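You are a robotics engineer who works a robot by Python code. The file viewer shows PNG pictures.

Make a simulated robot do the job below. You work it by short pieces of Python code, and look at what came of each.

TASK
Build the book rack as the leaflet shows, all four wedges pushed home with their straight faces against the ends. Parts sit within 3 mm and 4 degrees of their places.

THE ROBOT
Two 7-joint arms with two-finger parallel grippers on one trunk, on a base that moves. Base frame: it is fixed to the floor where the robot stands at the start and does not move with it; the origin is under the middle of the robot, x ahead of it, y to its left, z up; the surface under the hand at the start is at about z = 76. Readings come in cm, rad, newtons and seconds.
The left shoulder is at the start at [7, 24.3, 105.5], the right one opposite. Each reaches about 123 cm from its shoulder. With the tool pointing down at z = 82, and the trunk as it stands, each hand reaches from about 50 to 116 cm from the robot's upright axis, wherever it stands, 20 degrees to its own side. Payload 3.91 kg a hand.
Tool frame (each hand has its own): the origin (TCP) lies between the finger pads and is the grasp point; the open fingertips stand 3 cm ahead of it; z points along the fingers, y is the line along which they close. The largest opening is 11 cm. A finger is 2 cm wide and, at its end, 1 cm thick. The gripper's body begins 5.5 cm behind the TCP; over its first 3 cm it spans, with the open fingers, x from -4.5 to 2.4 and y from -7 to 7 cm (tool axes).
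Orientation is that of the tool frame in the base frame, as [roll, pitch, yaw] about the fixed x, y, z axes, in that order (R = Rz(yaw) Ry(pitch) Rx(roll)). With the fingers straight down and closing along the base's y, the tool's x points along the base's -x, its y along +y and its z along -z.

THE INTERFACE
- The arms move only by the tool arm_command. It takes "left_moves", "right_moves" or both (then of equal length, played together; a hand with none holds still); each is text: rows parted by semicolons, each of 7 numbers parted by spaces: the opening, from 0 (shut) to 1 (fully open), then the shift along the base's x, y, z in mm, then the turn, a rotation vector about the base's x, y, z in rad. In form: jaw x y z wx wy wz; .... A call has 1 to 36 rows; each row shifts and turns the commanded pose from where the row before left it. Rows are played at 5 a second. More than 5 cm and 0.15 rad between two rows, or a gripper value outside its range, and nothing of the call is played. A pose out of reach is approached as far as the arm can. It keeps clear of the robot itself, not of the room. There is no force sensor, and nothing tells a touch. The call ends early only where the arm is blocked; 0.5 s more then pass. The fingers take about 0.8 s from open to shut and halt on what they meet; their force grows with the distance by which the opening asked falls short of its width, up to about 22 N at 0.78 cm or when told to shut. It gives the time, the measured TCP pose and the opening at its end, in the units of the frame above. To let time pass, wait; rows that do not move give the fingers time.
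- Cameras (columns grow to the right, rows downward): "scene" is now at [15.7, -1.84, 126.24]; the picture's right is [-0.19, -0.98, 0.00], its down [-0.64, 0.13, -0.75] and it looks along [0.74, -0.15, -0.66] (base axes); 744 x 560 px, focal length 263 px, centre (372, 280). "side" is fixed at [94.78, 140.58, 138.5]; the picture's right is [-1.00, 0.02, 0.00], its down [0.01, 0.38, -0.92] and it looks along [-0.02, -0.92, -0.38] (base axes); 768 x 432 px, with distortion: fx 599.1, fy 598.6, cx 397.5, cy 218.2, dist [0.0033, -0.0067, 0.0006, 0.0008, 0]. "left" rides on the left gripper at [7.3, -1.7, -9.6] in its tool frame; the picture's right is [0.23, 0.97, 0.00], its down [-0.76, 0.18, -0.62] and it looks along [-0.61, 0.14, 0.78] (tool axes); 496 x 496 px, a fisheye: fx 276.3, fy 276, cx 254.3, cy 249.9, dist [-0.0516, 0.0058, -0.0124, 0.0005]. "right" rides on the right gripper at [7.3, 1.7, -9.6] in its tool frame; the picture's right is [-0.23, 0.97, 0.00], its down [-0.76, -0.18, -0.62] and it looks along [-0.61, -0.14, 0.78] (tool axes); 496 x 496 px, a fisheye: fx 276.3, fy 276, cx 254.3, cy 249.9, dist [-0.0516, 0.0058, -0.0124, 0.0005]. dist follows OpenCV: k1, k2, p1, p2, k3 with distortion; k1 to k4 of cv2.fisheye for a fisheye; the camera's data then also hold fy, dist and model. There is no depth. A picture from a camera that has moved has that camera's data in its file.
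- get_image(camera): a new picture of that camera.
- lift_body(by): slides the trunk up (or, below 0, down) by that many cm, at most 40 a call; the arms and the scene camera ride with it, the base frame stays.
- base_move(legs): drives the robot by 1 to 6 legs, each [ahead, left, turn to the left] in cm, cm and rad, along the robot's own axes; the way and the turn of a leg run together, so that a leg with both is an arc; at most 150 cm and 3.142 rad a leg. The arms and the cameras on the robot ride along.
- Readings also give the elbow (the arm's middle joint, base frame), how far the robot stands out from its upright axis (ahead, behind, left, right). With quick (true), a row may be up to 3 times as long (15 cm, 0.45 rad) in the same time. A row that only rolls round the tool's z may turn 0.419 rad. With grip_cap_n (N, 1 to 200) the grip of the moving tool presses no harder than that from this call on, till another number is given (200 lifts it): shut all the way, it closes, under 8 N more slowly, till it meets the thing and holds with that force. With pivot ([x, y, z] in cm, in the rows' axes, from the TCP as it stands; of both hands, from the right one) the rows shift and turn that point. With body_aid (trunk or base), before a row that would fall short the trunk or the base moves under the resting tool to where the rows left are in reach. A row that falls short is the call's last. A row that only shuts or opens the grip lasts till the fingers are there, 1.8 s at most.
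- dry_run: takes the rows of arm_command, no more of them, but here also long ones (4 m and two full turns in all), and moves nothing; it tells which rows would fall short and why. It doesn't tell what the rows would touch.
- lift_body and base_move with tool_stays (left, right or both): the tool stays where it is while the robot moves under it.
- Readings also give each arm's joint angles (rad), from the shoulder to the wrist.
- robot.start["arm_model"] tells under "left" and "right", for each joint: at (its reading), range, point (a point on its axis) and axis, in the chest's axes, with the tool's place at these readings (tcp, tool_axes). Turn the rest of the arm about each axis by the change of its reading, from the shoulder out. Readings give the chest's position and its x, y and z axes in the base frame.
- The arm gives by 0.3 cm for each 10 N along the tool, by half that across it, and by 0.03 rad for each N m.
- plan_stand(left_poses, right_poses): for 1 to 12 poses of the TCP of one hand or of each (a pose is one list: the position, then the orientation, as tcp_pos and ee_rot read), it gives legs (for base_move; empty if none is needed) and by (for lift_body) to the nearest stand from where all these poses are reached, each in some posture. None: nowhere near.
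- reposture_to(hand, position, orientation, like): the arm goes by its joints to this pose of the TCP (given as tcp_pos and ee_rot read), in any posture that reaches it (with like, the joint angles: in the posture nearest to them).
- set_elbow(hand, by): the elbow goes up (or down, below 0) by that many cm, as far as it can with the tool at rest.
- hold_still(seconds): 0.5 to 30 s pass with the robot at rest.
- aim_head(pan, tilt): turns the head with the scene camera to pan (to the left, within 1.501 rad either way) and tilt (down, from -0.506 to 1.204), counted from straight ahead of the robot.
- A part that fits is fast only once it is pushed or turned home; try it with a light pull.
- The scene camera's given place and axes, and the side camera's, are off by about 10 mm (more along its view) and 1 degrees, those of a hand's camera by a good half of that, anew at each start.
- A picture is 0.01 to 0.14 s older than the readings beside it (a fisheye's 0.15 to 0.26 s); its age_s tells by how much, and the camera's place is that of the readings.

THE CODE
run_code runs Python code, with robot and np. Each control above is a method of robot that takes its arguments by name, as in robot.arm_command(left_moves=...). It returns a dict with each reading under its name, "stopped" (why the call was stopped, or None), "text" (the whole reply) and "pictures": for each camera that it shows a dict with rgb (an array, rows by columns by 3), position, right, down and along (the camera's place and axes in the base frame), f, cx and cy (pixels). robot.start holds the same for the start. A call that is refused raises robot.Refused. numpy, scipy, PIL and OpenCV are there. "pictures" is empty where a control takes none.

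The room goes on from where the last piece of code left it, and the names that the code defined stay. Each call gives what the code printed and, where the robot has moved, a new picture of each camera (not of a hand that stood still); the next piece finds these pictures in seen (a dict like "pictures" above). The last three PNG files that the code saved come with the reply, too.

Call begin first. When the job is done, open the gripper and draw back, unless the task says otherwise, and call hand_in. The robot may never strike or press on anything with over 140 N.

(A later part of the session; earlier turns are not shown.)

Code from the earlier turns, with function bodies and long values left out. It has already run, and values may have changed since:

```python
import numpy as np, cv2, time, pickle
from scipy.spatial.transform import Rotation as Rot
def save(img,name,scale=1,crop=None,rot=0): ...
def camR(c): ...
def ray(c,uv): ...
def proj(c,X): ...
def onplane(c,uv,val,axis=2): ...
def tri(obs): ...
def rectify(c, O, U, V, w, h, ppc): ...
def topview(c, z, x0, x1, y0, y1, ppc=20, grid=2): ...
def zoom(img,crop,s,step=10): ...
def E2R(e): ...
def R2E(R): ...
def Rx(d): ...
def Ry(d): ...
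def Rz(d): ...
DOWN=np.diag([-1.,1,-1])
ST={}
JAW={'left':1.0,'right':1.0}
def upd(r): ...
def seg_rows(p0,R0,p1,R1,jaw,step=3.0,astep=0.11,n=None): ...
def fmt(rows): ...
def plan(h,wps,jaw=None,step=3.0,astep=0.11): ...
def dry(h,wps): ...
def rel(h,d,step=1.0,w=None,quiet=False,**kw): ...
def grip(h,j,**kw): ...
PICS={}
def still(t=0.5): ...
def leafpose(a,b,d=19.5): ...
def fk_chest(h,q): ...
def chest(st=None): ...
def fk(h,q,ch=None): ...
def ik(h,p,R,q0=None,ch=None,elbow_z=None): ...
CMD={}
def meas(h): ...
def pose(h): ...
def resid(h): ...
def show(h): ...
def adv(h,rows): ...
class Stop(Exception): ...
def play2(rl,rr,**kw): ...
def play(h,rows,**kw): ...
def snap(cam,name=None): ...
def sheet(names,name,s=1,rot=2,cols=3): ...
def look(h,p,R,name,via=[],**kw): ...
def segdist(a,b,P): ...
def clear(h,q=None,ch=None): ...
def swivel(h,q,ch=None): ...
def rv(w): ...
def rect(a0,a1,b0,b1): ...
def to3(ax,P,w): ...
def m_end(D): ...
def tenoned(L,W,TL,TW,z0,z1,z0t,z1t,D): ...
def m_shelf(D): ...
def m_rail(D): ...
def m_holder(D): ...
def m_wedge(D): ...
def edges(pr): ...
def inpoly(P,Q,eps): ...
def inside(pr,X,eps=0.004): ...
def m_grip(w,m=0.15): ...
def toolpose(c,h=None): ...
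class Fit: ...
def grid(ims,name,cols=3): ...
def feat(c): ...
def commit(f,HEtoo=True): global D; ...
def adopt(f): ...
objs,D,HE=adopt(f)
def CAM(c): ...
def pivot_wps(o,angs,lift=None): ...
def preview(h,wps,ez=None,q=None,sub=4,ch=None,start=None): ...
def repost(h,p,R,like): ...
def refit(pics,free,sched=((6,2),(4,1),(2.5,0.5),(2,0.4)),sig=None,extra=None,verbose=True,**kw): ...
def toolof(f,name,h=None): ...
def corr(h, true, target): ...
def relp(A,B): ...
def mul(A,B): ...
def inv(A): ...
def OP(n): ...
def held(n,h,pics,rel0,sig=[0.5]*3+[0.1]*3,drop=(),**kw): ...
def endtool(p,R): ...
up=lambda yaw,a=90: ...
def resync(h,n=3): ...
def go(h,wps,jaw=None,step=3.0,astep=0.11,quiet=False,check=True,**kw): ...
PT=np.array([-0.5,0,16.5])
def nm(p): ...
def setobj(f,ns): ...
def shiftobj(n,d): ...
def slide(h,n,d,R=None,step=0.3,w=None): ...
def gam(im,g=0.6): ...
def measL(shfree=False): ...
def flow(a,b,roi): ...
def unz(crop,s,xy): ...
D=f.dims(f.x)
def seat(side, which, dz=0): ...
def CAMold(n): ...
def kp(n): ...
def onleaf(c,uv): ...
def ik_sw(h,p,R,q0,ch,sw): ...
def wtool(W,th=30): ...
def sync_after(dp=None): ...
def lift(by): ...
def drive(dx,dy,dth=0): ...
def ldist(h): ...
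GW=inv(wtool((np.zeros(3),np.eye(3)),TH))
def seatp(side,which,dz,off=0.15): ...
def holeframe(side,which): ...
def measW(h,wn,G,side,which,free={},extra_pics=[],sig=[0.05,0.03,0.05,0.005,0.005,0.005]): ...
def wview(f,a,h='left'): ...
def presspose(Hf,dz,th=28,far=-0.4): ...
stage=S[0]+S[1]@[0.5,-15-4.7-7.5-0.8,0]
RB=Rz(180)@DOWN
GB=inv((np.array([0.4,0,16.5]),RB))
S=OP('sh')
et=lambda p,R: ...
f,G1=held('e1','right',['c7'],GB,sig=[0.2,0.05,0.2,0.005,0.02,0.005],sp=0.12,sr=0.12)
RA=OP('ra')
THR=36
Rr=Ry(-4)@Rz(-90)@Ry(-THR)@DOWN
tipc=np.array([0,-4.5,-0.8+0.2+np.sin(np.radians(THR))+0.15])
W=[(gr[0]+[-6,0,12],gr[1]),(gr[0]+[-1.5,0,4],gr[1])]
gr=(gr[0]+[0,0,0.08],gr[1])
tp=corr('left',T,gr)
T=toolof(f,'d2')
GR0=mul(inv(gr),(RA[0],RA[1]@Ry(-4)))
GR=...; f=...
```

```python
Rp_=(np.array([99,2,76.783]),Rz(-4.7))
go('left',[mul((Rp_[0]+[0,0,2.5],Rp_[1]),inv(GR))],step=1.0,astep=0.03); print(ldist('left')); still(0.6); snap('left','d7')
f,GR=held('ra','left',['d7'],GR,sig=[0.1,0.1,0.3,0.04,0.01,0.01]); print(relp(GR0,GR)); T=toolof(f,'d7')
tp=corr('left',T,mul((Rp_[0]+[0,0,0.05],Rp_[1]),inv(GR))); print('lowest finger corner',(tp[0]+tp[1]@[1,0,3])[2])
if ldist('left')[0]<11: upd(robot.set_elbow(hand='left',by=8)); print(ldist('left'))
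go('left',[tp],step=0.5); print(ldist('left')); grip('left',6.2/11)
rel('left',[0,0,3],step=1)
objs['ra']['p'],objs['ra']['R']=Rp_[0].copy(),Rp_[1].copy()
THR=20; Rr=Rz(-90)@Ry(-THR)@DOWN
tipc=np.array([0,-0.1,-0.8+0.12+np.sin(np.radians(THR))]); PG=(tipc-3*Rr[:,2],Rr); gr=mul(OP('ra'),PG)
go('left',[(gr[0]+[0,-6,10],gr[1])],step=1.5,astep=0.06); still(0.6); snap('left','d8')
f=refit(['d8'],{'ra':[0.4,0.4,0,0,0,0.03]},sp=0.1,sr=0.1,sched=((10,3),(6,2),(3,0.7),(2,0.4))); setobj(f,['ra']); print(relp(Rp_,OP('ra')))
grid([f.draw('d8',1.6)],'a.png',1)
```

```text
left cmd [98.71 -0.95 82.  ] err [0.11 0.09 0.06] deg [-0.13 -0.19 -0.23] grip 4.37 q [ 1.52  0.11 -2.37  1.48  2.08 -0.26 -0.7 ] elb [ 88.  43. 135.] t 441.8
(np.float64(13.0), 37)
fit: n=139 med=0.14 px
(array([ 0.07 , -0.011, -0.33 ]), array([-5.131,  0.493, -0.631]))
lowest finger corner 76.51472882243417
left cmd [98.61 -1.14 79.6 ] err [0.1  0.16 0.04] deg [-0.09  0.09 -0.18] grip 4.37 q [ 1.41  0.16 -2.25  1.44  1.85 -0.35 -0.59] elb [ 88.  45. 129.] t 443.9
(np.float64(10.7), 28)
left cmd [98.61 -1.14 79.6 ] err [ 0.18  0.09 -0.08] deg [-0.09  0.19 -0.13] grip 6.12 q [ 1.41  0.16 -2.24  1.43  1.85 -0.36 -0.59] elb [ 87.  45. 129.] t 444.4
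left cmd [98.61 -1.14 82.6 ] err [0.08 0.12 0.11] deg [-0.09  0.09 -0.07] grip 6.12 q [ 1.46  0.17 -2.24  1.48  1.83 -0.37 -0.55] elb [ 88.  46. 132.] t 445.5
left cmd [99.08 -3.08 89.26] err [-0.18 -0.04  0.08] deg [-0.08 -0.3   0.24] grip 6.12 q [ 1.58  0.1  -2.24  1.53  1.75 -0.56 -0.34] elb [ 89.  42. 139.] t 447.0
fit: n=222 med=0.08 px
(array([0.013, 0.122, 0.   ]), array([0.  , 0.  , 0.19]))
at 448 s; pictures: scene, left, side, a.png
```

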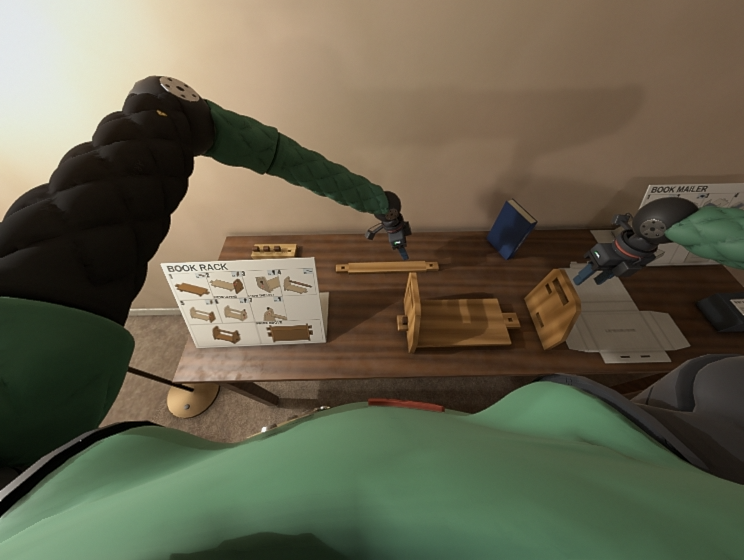

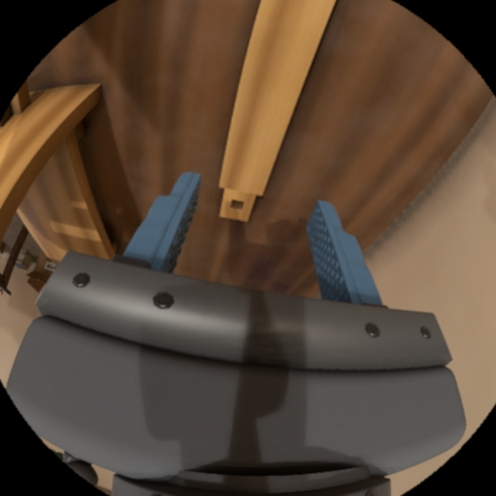

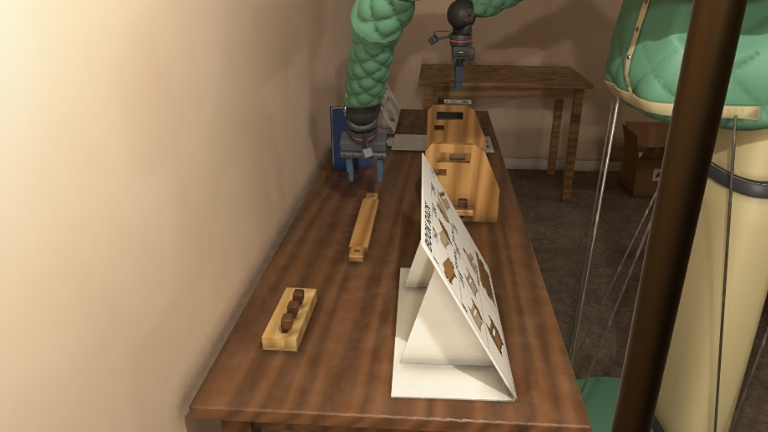

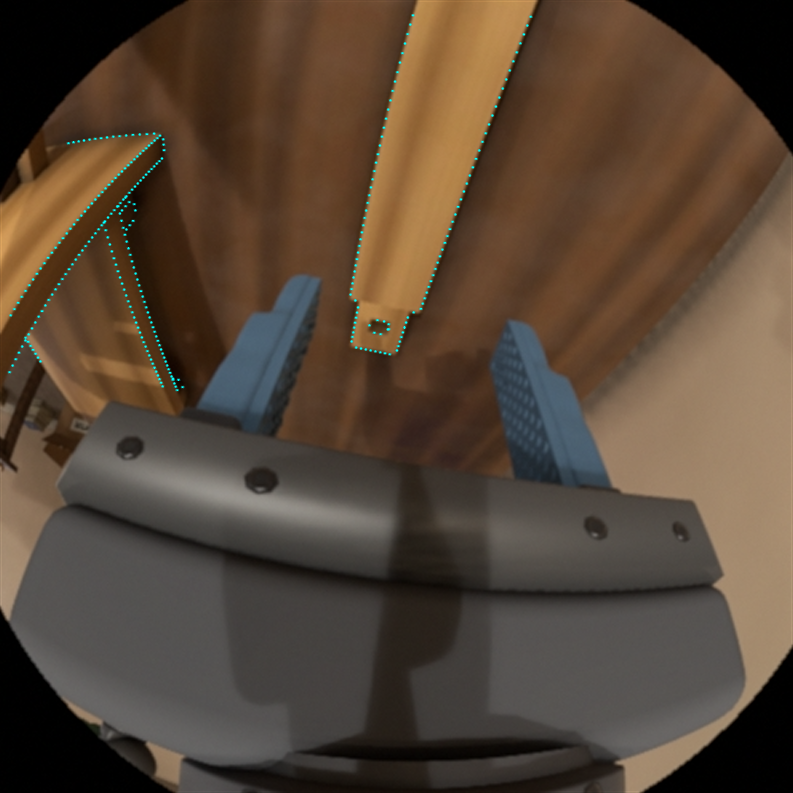

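```python
gr=mul(OP('ra'),PG)
go('left',[(gr[0]+[0,0,4.5],gr[1])],step=1.5); print(ldist('left')); still(0.6); snap('left','d9')
f=refit(['d9'],{},sp=0.1,sr=0.1); T=toolof(f,'d9'); print(OP('ra')[1].T@(T[0]-gr[0]),relp(gr,T)[1])
upd(robot.set_elbow(hand='left',by=4))
go('left',[corr('left',T,gr)],step=0.9); print(ldist('left')); grip('left',5.0/11); grip('left',0); still(0.6); snap('left','d10')
f=refit(['d10'],{'ra':[0.1,0,0,0,0,0.01]},sp=0.06,sr=0.08); T=toolof(f,'d10'); GR0=mul(inv(T),f.opose('ra',f.x)); print(inv(GR0)[0],PG[0])
rel('left',[0,0,8],step=1.0); still(0.6); snap('left','d11')
f,GR=held('ra','left',['d11'],GR0,sig=[0.1,0.0,0.2,0.03,0.02,0.01]); print(relp(GR0,GR))
grid([f.draw('d11',1.6)],'a.png',1)
```

```text
left cmd [99.1   3.04 83.76] err [-0.03  0.17 -0.04] deg [ 0.12 -0.03 -0.05] grip 6.12 q [ 1.46  0.22 -2.17  1.53  1.62 -0.6  -0.38] elb [ 87.  49. 132.] t 449.6
(np.float64(13.0), 25)
fit: n=161 med=0.09 px
[-0.043  0.293  4.518] [-0.009  0.149  0.021]
left cmd [99.12  2.75 79.25] err [ 0.07  0.03 -0.05] deg [ 0.21 -0.    0.02] grip 6.12 q [ 1.43  0.18 -2.23  1.46  1.65 -0.55 -0.42] elb [ 87.  46. 130.] t 453.0
(np.float64(11.3), 27)
left cmd [99.12  2.75 79.25] err [ 0.09  0.05 -0.01] deg [ 0.22  0.11 -0.01] grip 4.95 q [ 1.43  0.18 -2.23  1.46  1.66 -0.55 -0.42] elb [ 87.  46. 130.] t 453.6
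left cmd [99.12  2.75 79.25] err [ 0.12  0.04 -0.01] deg [0.23 0.21 0.06] grip 4.36 q [ 1.43  0.18 -2.22  1.46  1.66 -0.55 -0.42] elb [ 87.  46. 130.] t 454.5
fit: n=73 med=0.14 px
[-0.014  0.702  2.45 ] [-0.     0.926  2.481]
left cmd [99.12  2.75 87.25] err [ 0.11  0.04 -0.02] deg [0.29 0.26 0.04] grip 4.36 q [ 1.53  0.22 -2.19  1.57  1.67 -0.61 -0.38] elb [ 88.  49. 136.] t 457.3
fit: n=146 med=0.11 px
(array([-0.002, -0.   ,  0.003]), array([-0.315, -0.006, -0.049]))
at 458 s; pictures: scene, left, side, a.png
```

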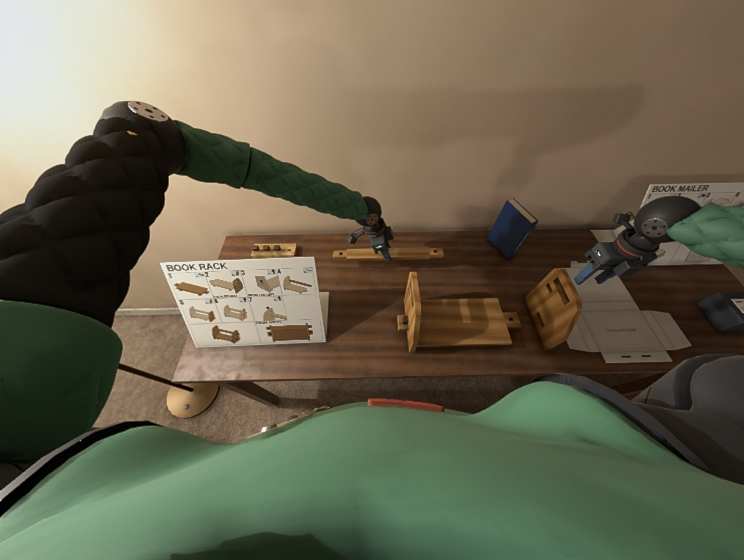

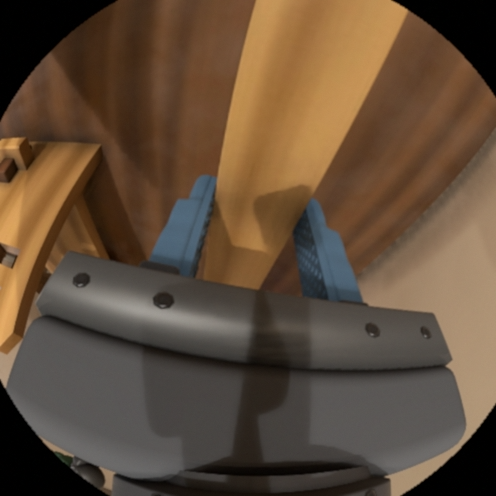

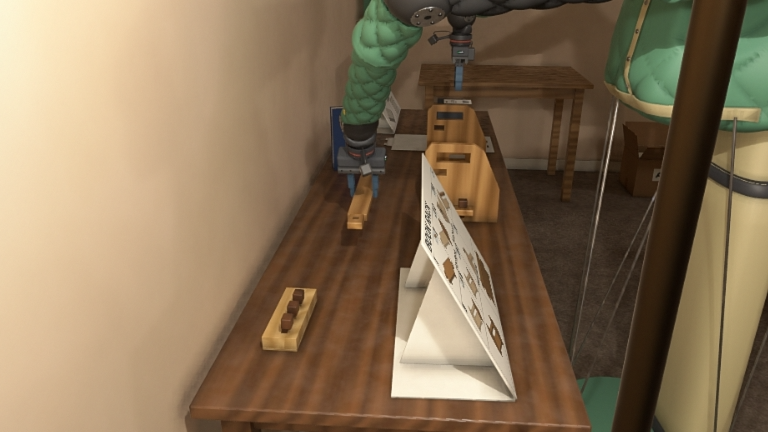

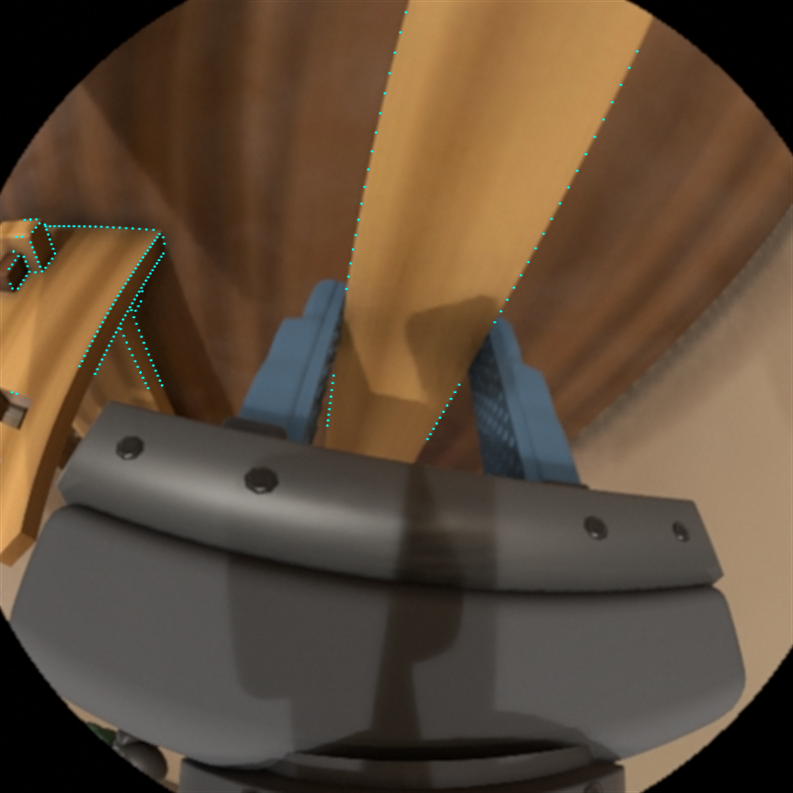

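```python
S=OP('sh')
def rl(x,y,z,R=np.eye(3)): return mul(mul(S,(np.array([x,y,z],float),R)),inv(GR))
go('left',[rl(20,18,14),rl(19,-5.9,14)],step=2); print(ldist('left'))
go('left',[rl(6.2,-5.9,13.3)],step=1.2); still(0.6); snap('left','d12')
def obs(cam,target,roll=0,h='right',up=0.27):
    cam=np.array(cam,float); v=np.array(target,float)-cam; hd=np.degrees(np.arctan2(v[1],v[0])); pit=np.degrees(np.arctan2(np.hypot(*v[:2]),-v[2]))-np.degrees(up)
    R=Rz(hd)@Ry(-pit)@DOWN; return mul(OP('sh'),(cam-R@HE[h][0],R))
for cam in([26,-2,21],[27,3,21],[-15,0,22],[-14,2,27]):
    o_=obs(cam,[6.2,14,13.2]); print(cam,'tcp local',mul(inv(S),o_)[0]); q,e,pts=ik_sw('right',*o_,np.array([1.5,1.1,-2,2,1.5,-1,-1.2]),None,20); print('  ',round(e,2),q.round(2),pts[3].round(0),pts[5].round(0),clear('right',q))
f,GR=held('ra','left',['d12'],GR,sig=[0.05,0.0,0.1,0.02,0.01,0.01],sp=0.12,sr=0.12); print(relp(S,mul(toolof(f,'d12'),GR)))
grid([f.draw('d12',1.6)],'a.png',1)
```

```text
left cmd [ 91.18 -24.48  92.43] err [-0.03 -0.05 -0.01] deg [-0.08 -0.04  0.05] grip 4.36 q [ 1.53 -0.2  -2.1   1.38  1.68 -0.7  -0.11] elb [ 87.  26. 136.] t 462.1
(np.float64(27.8), 24)
left cmd [ 78.42 -23.44  91.73] err [ 0.13 -0.21  0.18] deg [ 0.08 -0.11  0.01] grip 4.36 q [ 1.48 -0.18 -2.07  1.62  1.34 -0.76  0.26] elb [ 87.  27. 134.] t 464.8
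[26, -2, 21] tcp local [18.124  6.275 21.81 ]
   0.0 [ 1.44  0.92 -2.02  1.63  2.49 -1.34 -2.06] [ 69. -51. 134.] [103. -24. 108.] {'leaf': (np.float64(45.4), np.float64(29.6)), 'book': (np.float64(11.6), np.float64(10.3))}
[27, 3, 21] tcp local [17.668  9.617 21.552]
   0.0 [ 1.46  0.83 -2.03  1.61  2.43 -1.41 -2.1 ] [ 73. -47. 134.] [104. -18. 108.] {'leaf': (np.float64(40.5), np.float64(26.7)), 'book': (np.float64(15.5), np.float64(15.3))}
[-15, 0, 22] tcp local [-4.711  5.014 22.401]
   1.02 [ 0.29  1.43 -1.26  2.51  2.7   0.67 -1.7 ] [ 38. -63. 129.] [ 55. -20. 108.] {'leaf': (np.float64(47.9), np.float64(30.9)), 'book': (np.float64(39.0), np.float64(29.3))}
[-14, 2, 27] tcp local [-3.606  6.446 25.165]
   4.12 [ 1.3   1.35 -2.17  2.51 -0.04 -0.77  1.37] [ 48. -62. 134.] [ 61. -19. 112.] {'leaf': (np.float64(44.5), np.float64(29.8)), 'book': (np.float64(36.3), np.float64(27.8))}
fit: n=112 med=0.09 px
(array([ 6.4  , -5.943, 13.432]), array([ 0.38 , -0.01 ,  0.171]))
at 465 s; pictures: scene, left, side, a.png
```

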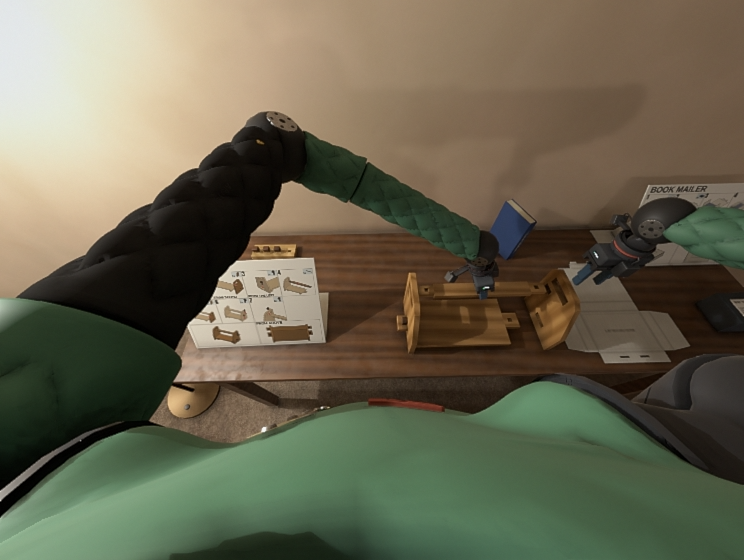

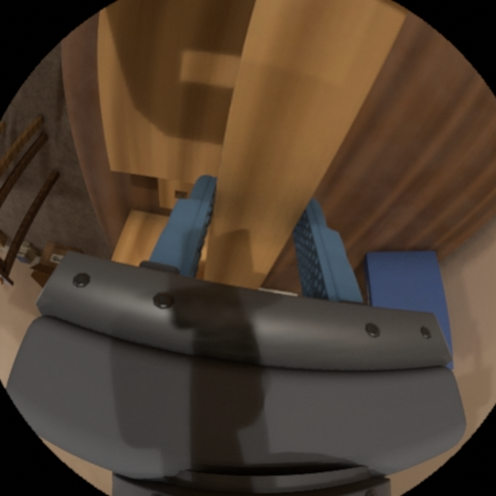

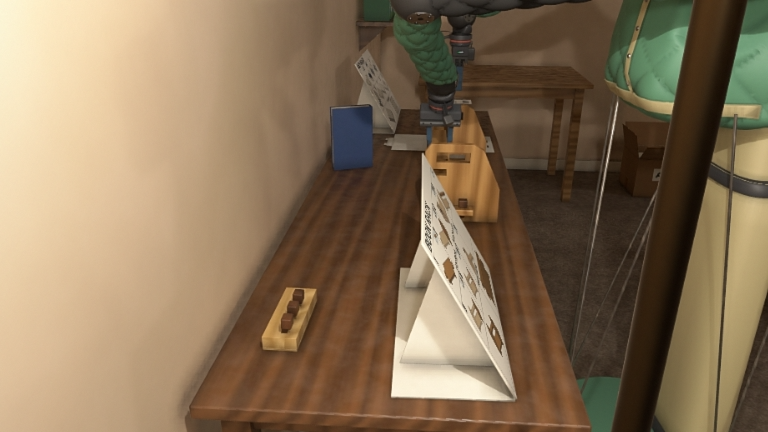

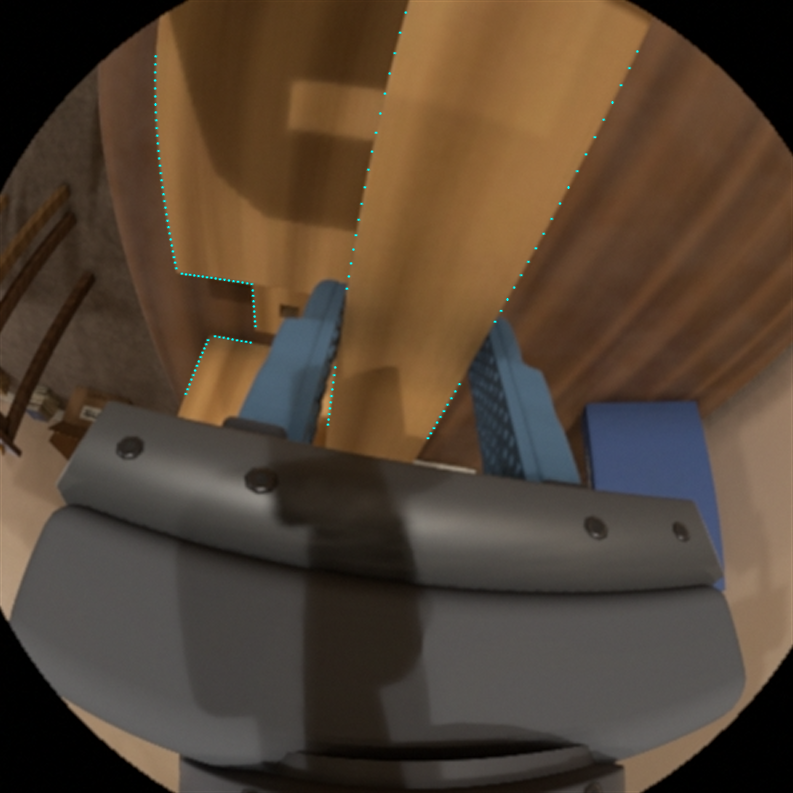

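```python
import inspect
import types
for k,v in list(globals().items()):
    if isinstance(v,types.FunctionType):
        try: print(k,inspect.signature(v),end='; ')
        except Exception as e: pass
print()
for n,o in objs.items(): print(n,{k:(np.round(v,3).tolist() if isinstance(v,np.ndarray) else v) for k,v in o.items()})
print(D); print('GR',GR); print('S',S); print('CMD',CMD); print(JAW); print('PT',PT,'RB',RB,'GB',GB,'DOWN',DOWN); print('GW',GW); print(list(PICS.keys()))
```

```text
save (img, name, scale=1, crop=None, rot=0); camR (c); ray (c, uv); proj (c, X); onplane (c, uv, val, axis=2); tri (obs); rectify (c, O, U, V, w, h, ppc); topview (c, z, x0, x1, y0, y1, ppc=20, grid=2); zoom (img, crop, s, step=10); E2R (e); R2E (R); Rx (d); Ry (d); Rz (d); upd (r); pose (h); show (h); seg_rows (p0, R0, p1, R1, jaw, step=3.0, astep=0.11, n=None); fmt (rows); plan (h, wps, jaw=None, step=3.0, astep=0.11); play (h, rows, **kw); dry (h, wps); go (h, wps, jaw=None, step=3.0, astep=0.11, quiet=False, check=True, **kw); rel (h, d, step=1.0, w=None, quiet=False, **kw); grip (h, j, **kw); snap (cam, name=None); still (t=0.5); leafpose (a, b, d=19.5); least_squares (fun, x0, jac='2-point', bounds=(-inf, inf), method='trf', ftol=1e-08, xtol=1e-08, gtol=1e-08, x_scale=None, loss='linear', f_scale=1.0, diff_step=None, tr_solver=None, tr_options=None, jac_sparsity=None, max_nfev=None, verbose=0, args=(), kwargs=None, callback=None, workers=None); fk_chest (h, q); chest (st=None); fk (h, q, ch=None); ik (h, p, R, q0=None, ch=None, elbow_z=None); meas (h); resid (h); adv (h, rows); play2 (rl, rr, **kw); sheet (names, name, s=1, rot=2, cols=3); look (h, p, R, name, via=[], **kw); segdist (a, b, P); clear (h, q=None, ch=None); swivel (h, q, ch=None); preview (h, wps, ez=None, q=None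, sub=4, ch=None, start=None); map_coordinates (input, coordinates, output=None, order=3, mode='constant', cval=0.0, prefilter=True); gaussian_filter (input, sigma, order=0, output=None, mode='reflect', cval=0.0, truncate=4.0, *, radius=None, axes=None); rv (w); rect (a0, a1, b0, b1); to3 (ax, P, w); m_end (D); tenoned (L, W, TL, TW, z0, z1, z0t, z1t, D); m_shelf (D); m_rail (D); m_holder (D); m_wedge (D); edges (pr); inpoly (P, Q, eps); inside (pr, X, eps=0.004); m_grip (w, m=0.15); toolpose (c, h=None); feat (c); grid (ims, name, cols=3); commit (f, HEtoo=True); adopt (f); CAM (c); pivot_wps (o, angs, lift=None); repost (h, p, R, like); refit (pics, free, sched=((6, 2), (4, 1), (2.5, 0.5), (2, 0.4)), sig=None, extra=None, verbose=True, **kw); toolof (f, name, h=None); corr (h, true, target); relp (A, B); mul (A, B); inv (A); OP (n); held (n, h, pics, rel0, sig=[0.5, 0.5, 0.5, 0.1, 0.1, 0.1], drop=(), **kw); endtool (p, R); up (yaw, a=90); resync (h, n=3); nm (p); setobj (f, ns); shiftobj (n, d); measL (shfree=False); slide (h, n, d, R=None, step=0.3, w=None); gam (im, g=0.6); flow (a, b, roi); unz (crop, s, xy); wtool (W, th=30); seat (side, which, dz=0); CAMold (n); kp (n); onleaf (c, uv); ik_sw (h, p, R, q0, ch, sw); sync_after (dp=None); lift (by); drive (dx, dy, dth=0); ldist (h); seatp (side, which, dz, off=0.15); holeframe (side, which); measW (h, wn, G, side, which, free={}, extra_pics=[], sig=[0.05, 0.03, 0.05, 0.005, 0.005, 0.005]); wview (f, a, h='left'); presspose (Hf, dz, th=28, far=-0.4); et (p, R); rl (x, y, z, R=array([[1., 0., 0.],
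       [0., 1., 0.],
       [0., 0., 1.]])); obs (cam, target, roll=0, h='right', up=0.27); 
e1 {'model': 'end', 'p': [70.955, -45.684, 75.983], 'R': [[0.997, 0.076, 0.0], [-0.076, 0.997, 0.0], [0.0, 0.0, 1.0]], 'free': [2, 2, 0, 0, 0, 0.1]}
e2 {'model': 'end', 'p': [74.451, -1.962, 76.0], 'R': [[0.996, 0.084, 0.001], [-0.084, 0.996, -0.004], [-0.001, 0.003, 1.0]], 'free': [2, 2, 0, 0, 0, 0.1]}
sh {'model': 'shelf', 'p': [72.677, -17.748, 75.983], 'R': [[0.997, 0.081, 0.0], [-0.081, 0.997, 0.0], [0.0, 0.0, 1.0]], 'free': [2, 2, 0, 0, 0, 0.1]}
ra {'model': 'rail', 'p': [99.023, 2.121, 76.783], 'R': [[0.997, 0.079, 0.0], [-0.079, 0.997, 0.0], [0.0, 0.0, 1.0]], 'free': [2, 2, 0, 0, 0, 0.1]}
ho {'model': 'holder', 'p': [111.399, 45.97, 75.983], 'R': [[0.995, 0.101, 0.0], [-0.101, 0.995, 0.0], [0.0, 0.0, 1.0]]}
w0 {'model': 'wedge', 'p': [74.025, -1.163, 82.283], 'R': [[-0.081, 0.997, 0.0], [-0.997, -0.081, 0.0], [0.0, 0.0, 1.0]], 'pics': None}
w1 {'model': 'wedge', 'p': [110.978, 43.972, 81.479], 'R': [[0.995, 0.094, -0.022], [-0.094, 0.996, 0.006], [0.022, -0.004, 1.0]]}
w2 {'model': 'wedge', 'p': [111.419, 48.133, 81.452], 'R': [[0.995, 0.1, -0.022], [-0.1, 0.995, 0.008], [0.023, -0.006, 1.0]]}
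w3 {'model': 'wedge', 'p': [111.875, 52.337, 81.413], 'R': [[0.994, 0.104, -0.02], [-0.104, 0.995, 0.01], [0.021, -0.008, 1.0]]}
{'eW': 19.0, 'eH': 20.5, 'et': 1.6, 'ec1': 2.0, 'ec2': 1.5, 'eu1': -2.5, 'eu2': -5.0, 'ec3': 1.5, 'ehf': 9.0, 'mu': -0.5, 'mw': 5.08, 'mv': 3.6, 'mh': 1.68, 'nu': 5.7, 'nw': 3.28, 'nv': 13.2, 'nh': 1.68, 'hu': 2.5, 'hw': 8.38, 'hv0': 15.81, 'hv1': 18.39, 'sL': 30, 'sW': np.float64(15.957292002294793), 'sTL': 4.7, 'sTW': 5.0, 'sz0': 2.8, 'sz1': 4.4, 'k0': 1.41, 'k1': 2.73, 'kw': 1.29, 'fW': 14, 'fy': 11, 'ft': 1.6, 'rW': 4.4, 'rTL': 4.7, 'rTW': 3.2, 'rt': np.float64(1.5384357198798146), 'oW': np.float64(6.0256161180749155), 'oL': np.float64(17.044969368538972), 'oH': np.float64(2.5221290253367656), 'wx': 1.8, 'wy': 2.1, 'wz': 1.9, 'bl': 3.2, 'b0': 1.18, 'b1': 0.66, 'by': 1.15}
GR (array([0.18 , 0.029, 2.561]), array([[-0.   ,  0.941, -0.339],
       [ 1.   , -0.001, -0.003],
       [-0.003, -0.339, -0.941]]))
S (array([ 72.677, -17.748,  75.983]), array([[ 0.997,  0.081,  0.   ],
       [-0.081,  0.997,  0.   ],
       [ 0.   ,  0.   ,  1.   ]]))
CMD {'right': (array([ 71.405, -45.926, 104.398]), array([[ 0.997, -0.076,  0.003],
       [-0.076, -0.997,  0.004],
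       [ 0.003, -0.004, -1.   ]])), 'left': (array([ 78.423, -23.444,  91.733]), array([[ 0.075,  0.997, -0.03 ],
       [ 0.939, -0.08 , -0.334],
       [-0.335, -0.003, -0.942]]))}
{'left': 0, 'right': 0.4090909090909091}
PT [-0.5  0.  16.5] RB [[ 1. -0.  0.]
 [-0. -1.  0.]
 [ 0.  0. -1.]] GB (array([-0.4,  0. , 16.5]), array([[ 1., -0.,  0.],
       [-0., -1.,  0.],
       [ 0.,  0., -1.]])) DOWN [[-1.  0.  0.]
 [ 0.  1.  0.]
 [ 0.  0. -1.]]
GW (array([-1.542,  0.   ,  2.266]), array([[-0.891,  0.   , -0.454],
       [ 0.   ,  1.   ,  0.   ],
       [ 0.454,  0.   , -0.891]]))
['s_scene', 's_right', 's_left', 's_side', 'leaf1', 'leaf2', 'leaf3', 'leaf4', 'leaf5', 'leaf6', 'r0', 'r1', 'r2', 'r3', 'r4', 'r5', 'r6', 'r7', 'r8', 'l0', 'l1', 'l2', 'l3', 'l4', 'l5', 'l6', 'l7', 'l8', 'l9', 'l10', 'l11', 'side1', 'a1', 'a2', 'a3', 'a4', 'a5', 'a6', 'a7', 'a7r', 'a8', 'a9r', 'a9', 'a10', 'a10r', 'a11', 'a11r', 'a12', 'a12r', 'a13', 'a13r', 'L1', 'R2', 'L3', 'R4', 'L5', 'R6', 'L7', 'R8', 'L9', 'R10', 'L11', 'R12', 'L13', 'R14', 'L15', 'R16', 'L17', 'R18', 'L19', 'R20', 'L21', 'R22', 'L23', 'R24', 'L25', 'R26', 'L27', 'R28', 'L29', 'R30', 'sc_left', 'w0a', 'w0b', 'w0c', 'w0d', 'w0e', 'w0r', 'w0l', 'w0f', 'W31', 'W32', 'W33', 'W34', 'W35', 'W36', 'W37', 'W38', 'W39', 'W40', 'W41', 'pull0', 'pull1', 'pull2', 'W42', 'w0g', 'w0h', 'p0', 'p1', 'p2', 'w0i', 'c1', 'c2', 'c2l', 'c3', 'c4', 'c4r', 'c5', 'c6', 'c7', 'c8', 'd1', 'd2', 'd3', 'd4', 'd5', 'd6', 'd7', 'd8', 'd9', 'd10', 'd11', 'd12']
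at 465 s; pictures: none, as the robot has not moved
```

```python
c=snap('scene'); c2=snap('side'); c3=snap('left')
save(c['rgb'],'a.png',scale=1.5); save(c2['rgb'],'b.png',scale=1.5); save(c3['rgb'],'c.png',scale=1.5)
```

```text
at 465 s; pictures: a.png, b.png, c.png
```

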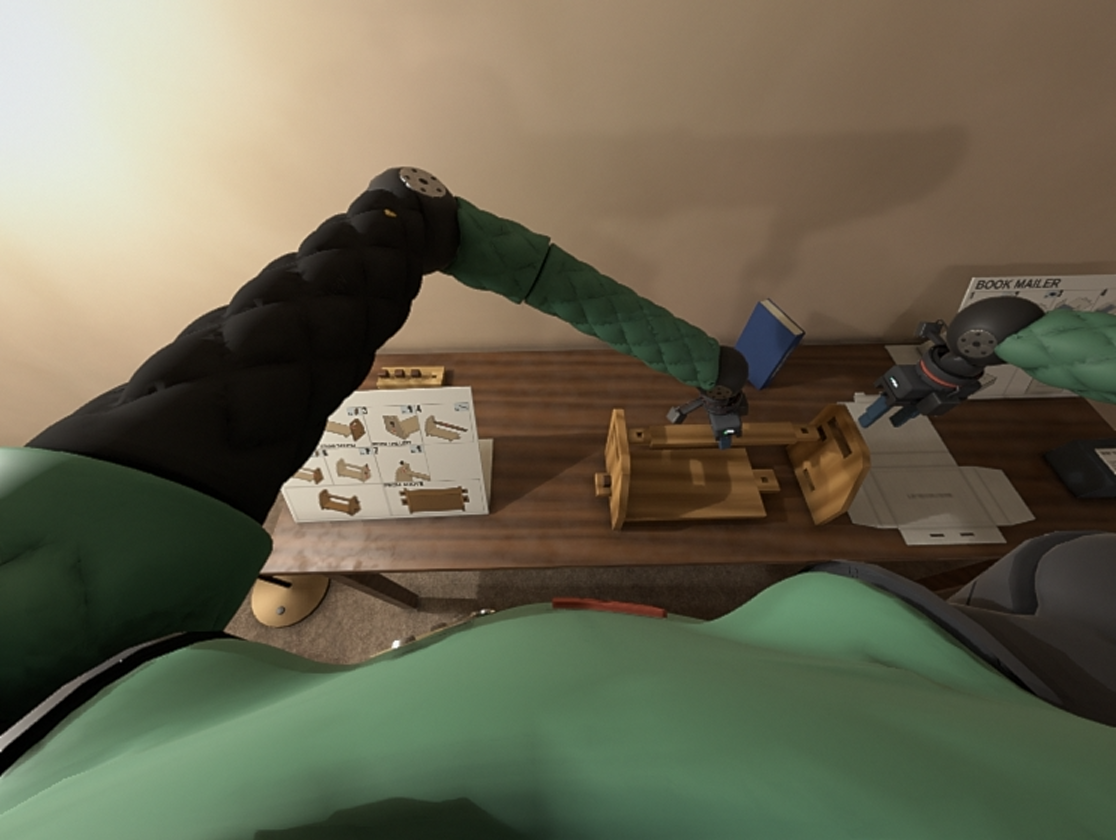

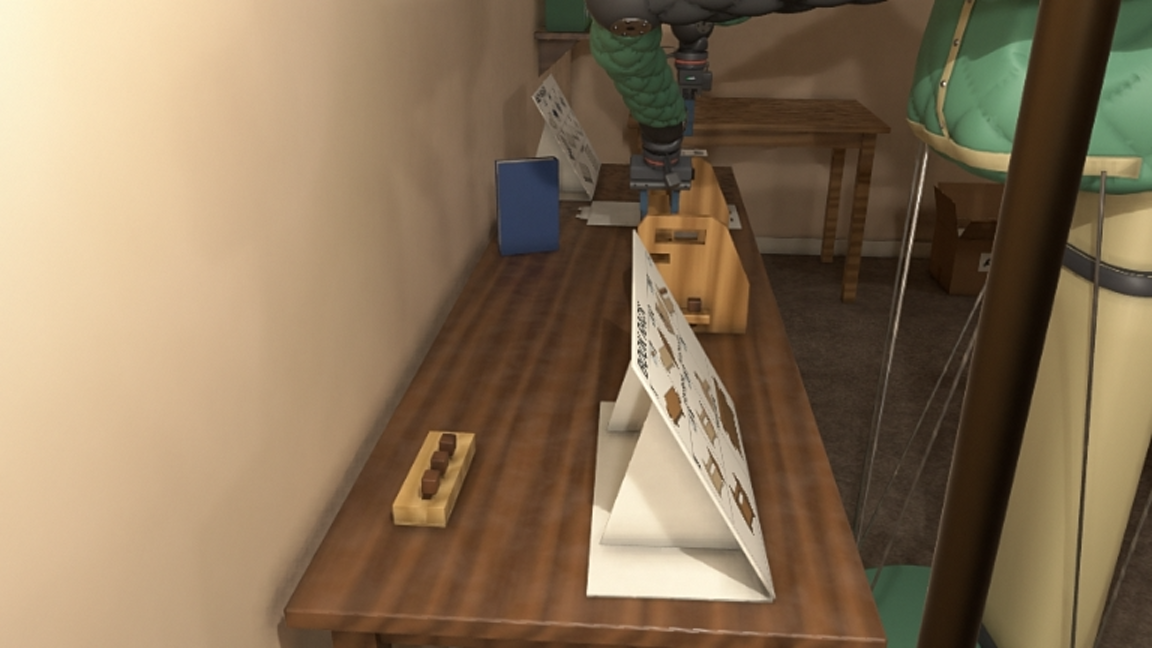

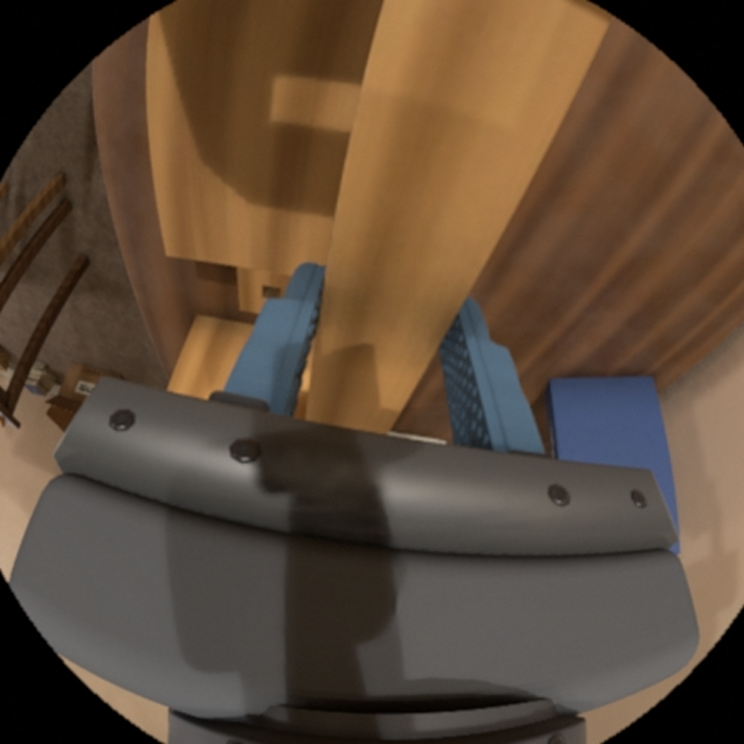

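```python
O1=obs([26,-2,21],[6.2,14,13.2])
print(O1, R2E(O1[1]))
p0,R0=pose('right')
def slerp(Ra,Rb,t): return rv(Rot.from_matrix(Rb@Ra.T).as_rotvec()*t)@Ra
print(np.degrees(Rot.from_matrix(O1[1]@R0.T).as_rotvec()))
wps=[(p0+[0,0,6],R0),(np.array([90,-38,112.]),slerp(R0,O1[1],0.35)),(np.array([96,-24,107.]),slerp(R0,O1[1],0.8)),(O1[0]+[2,0,4],O1[1]),O1]
q=preview('right',wps,start=(p0,R0))
print(fk('left',ST['left_joint angles'])[2].round(0))
dry('right',wps)
```

```text
(array([ 91.25 , -12.961,  97.793]), array([[ 0.389, -0.689, -0.611],
       [-0.37 , -0.724,  0.581],
       [-0.843,  0.   , -0.537]])) [ 3.142  1.003 -0.761]
[ 23.653  53.74  -35.712]
[ 71.4 -45.9 110.4] err 0.00 [ 1.3   1.8  -1.58  2.22  1.45 -1.32 -2.63] elb [ 26. -63. 142.] wr [ 71. -46. 129.] leaf 70.5 65.2 book 34.1 19.3
[ 90. -38. 112.] err 0.00 [ 1.8   1.31 -2.03  1.82  1.87 -1.52 -2.4 ] elb [ 51. -61. 142.] wr [ 96. -41. 130.] leaf 65.6 55.6 book 26.8 7.1
[ 96. -24. 107.] err 0.00 [ 1.7   0.99 -2.14  1.58  2.39 -1.48 -2.2 ] elb [ 66. -53. 142.] wr [107. -33. 120.] leaf 57.0 41.1 book 17.7 10.7
[ 93.3 -13.  101.8] err 0.00 [ 1.69  0.84 -2.31  1.62  2.69 -1.3  -2.17] elb [ 73. -48. 142.] wr [105. -24. 112.] leaf 46.6 29.4 book 14.5 13.0
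[ 91.3 -13.   97.8] err 0.00 [ 1.69  0.8  -2.41  1.63  2.74 -1.23 -2.25] elb [ 74. -47. 142.] wr [103. -24. 108.] leaf 45.4 29.6 book 11.8 10.3
[[ 34.  30. 140.]
 [ 35.  39. 140.]
 [ 50.  36. 139.]
 [ 87.  26. 134.]
 [ 87.  12. 126.]
 [ 78. -17. 110.]
 [ 78. -19. 105.]]
17 rows: every row is in reach
at 465 s; pictures: scene, side
```

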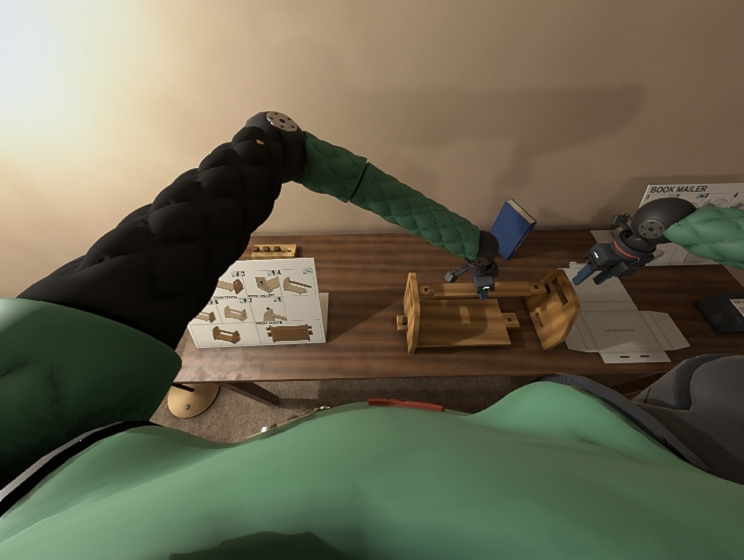

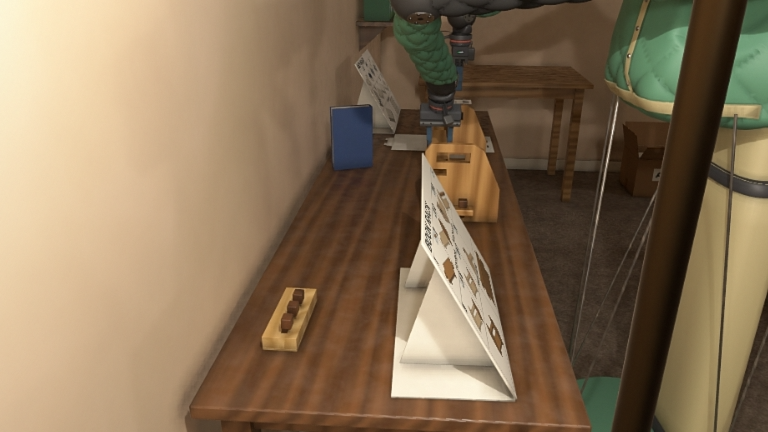

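```python
O1=obs([27,0,21],[6.2,14,13.2]); print(O1)
wps=[(p0+[0,0,6],R0),(np.array([88,-38,113.]),slerp(R0,O1[1],0.35)),(np.array([93,-23,108.]),slerp(R0,O1[1],0.8)),(O1[0]+[1,0,4],O1[1]),O1]
q=preview('right',wps,start=(p0,R0))
go('right',wps[:2],step=2.5,astep=0.09); print(fk('right',ST['right_joint angles'])[2][5].round(0),clear('right'))
go('right',wps[2:3],step=2.5,astep=0.09); print(fk('right',ST['right_joint angles'])[2][5].round(0),clear('right'))
```

```text
(array([ 91.659, -11.706,  97.744]), array([[ 0.423, -0.624, -0.657],
       [-0.337, -0.782,  0.525],
       [-0.841,  0.   , -0.541]]))
[ 71.4 -45.9 110.4] err 0.00 [ 1.3   1.8  -1.58  2.22  1.45 -1.32 -2.63] elb [ 26. -63. 142.] wr [ 71. -46. 129.] leaf 70.5 65.2 book 34.1 19.3
[ 88. -38. 113.] err 0.00 [ 1.82  1.34 -2.04  1.87  1.85 -1.55 -2.4 ] elb [ 50. -62. 142.] wr [ 94. -41. 131.] leaf 65.4 55.7 book 27.9 8.9
[ 93. -23. 108.] err 0.00 [ 1.7   1.02 -2.11  1.67  2.34 -1.5  -2.18] elb [ 65. -54. 142.] wr [104. -31. 121.] leaf 54.8 39.9 book 19.3 12.2
[ 92.7 -11.7 101.7] err 0.00 [ 1.68  0.81 -2.3   1.62  2.66 -1.33 -2.19] elb [ 74. -47. 142.] wr [105. -22. 112.] leaf 44.6 28.3 book 16.2 14.7
[ 91.7 -11.7  97.7] err 0.00 [ 1.69  0.75 -2.41  1.6   2.71 -1.27 -2.28] elb [ 75. -45. 142.] wr [104. -22. 108.] leaf 43.7 28.6 book 13.7 12.2
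right cmd [ 88. -38. 113.] err [-0.21  0.09  0.14] deg [-0.08 -0.21  0.11] grip 4.49 q [ 1.41  1.39 -1.54  1.91  1.78 -1.64 -2.37] elb [ 48. -61. 138.] t 468.3
[ 93. -41. 132.] {'leaf': (np.float64(65.6), np.float64(55.8)), 'book': (np.float64(28.6), np.float64(10.0))}
right cmd [ 93. -23. 108.] err [-0.24  0.07 -0.01] deg [-0.06  0.11  0.23] grip 4.49 q [ 1.31  1.1  -1.56  1.72  2.16 -1.67 -2.02] elb [ 61. -56. 133.] t 470.4
[103. -31. 122.] {'leaf': (np.float64(54.7), np.float64(39.7)), 'book': (np.float64(20.2), np.float64(12.9))}
at 470 s; pictures: scene, right, side
```

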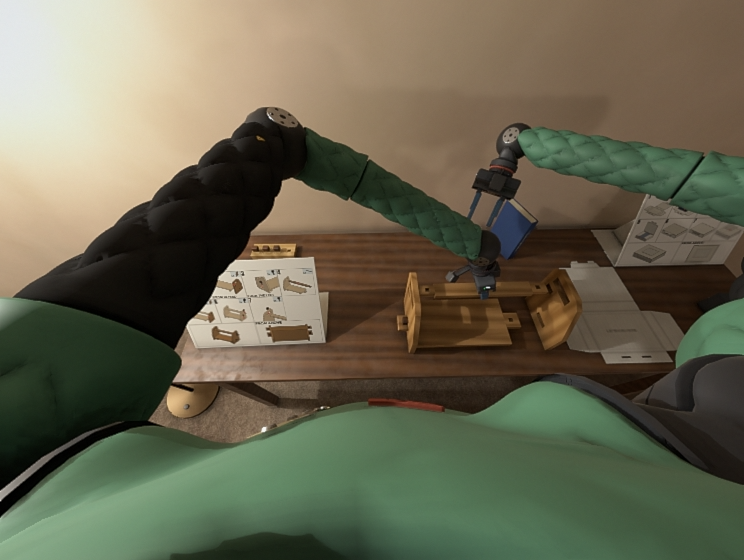

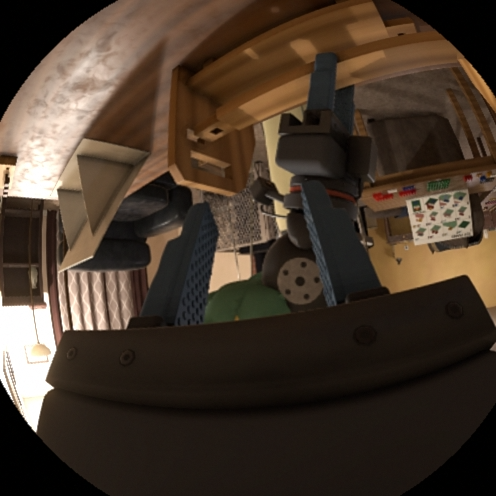

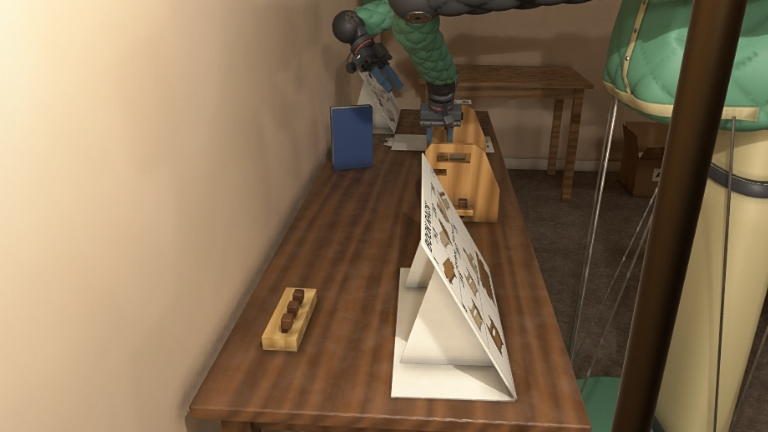

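```python
still(0.5); snap('right','e0')
go('right',wps[3:],step=2.0,astep=0.08); print(fk('right',ST['right_joint angles'])[2][5].round(0),clear('right'))
still(0.6); snap('right','e1'); snap('left','e1l')
objs['ra']['pics']=[]
ex={'ra':dict(model='rail',p=GR[0],R=GR[1],frame='left',free=[0.1,0.1,0.1,0.01,0.01,0.01],local=True)}
f=refit(['e0','e1','e1l'],{'e2':[0.1,0.1,0.02,0.003,0.003,0.005],'sh':[0.1,0.1,0,0,0,0.003]},extra=ex,sp=0.2,sr=0.2)
Ra=f.opose('ra',f.x,PICS['e1']); E2=f.opose('e2',f.x); Sh=f.opose('sh',f.x)
print('rail in shelf',relp(Sh,Ra)); print('e2 in shelf',relp(Sh,E2)); print('tip in e2',relp(E2,mul(Ra,(np.array([0,19.7,0]),np.eye(3)))))
print(relp(OP('sh'),Sh))
grid([gam(f.draw('e1',2,None,2),0.7),gam(np.rot90(zoom(PICS['e1']['rgb'],(0,0,496,496),2,0),2),0.7)],'a.png',2)
```

```text
right cmd [ 91.66 -11.71  97.74] err [-0.13 -0.01  0.18] deg [0.13 0.03 0.08] grip 4.49 q [ 1.16  0.95 -1.59  1.66  2.27 -1.51 -1.92] elb [ 66. -51. 126.] t 473.5
[103. -22. 109.] {'leaf': (np.float64(43.5), np.float64(28.4)), 'book': (np.float64(12.4), np.float64(12.7))}
fit: n=764 med=0.14 px
rail in shelf (array([ 6.259, -6.003, 13.386]), array([ 0.447, -0.005,  0.233]))
e2 in shelf (array([ 0.44 , 15.897,  0.014]), array([ 0.074,  0.134, -0.084]))
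tip in e2 (array([ 5.71 , -2.175, 13.542]), array([ 0.372, -0.138,  0.318]))
(array([0.022, 0.004, 0.   ]), array([ 0.   ,  0.   , -0.116]))
at 474 s; pictures: scene, right, side, a.png
```

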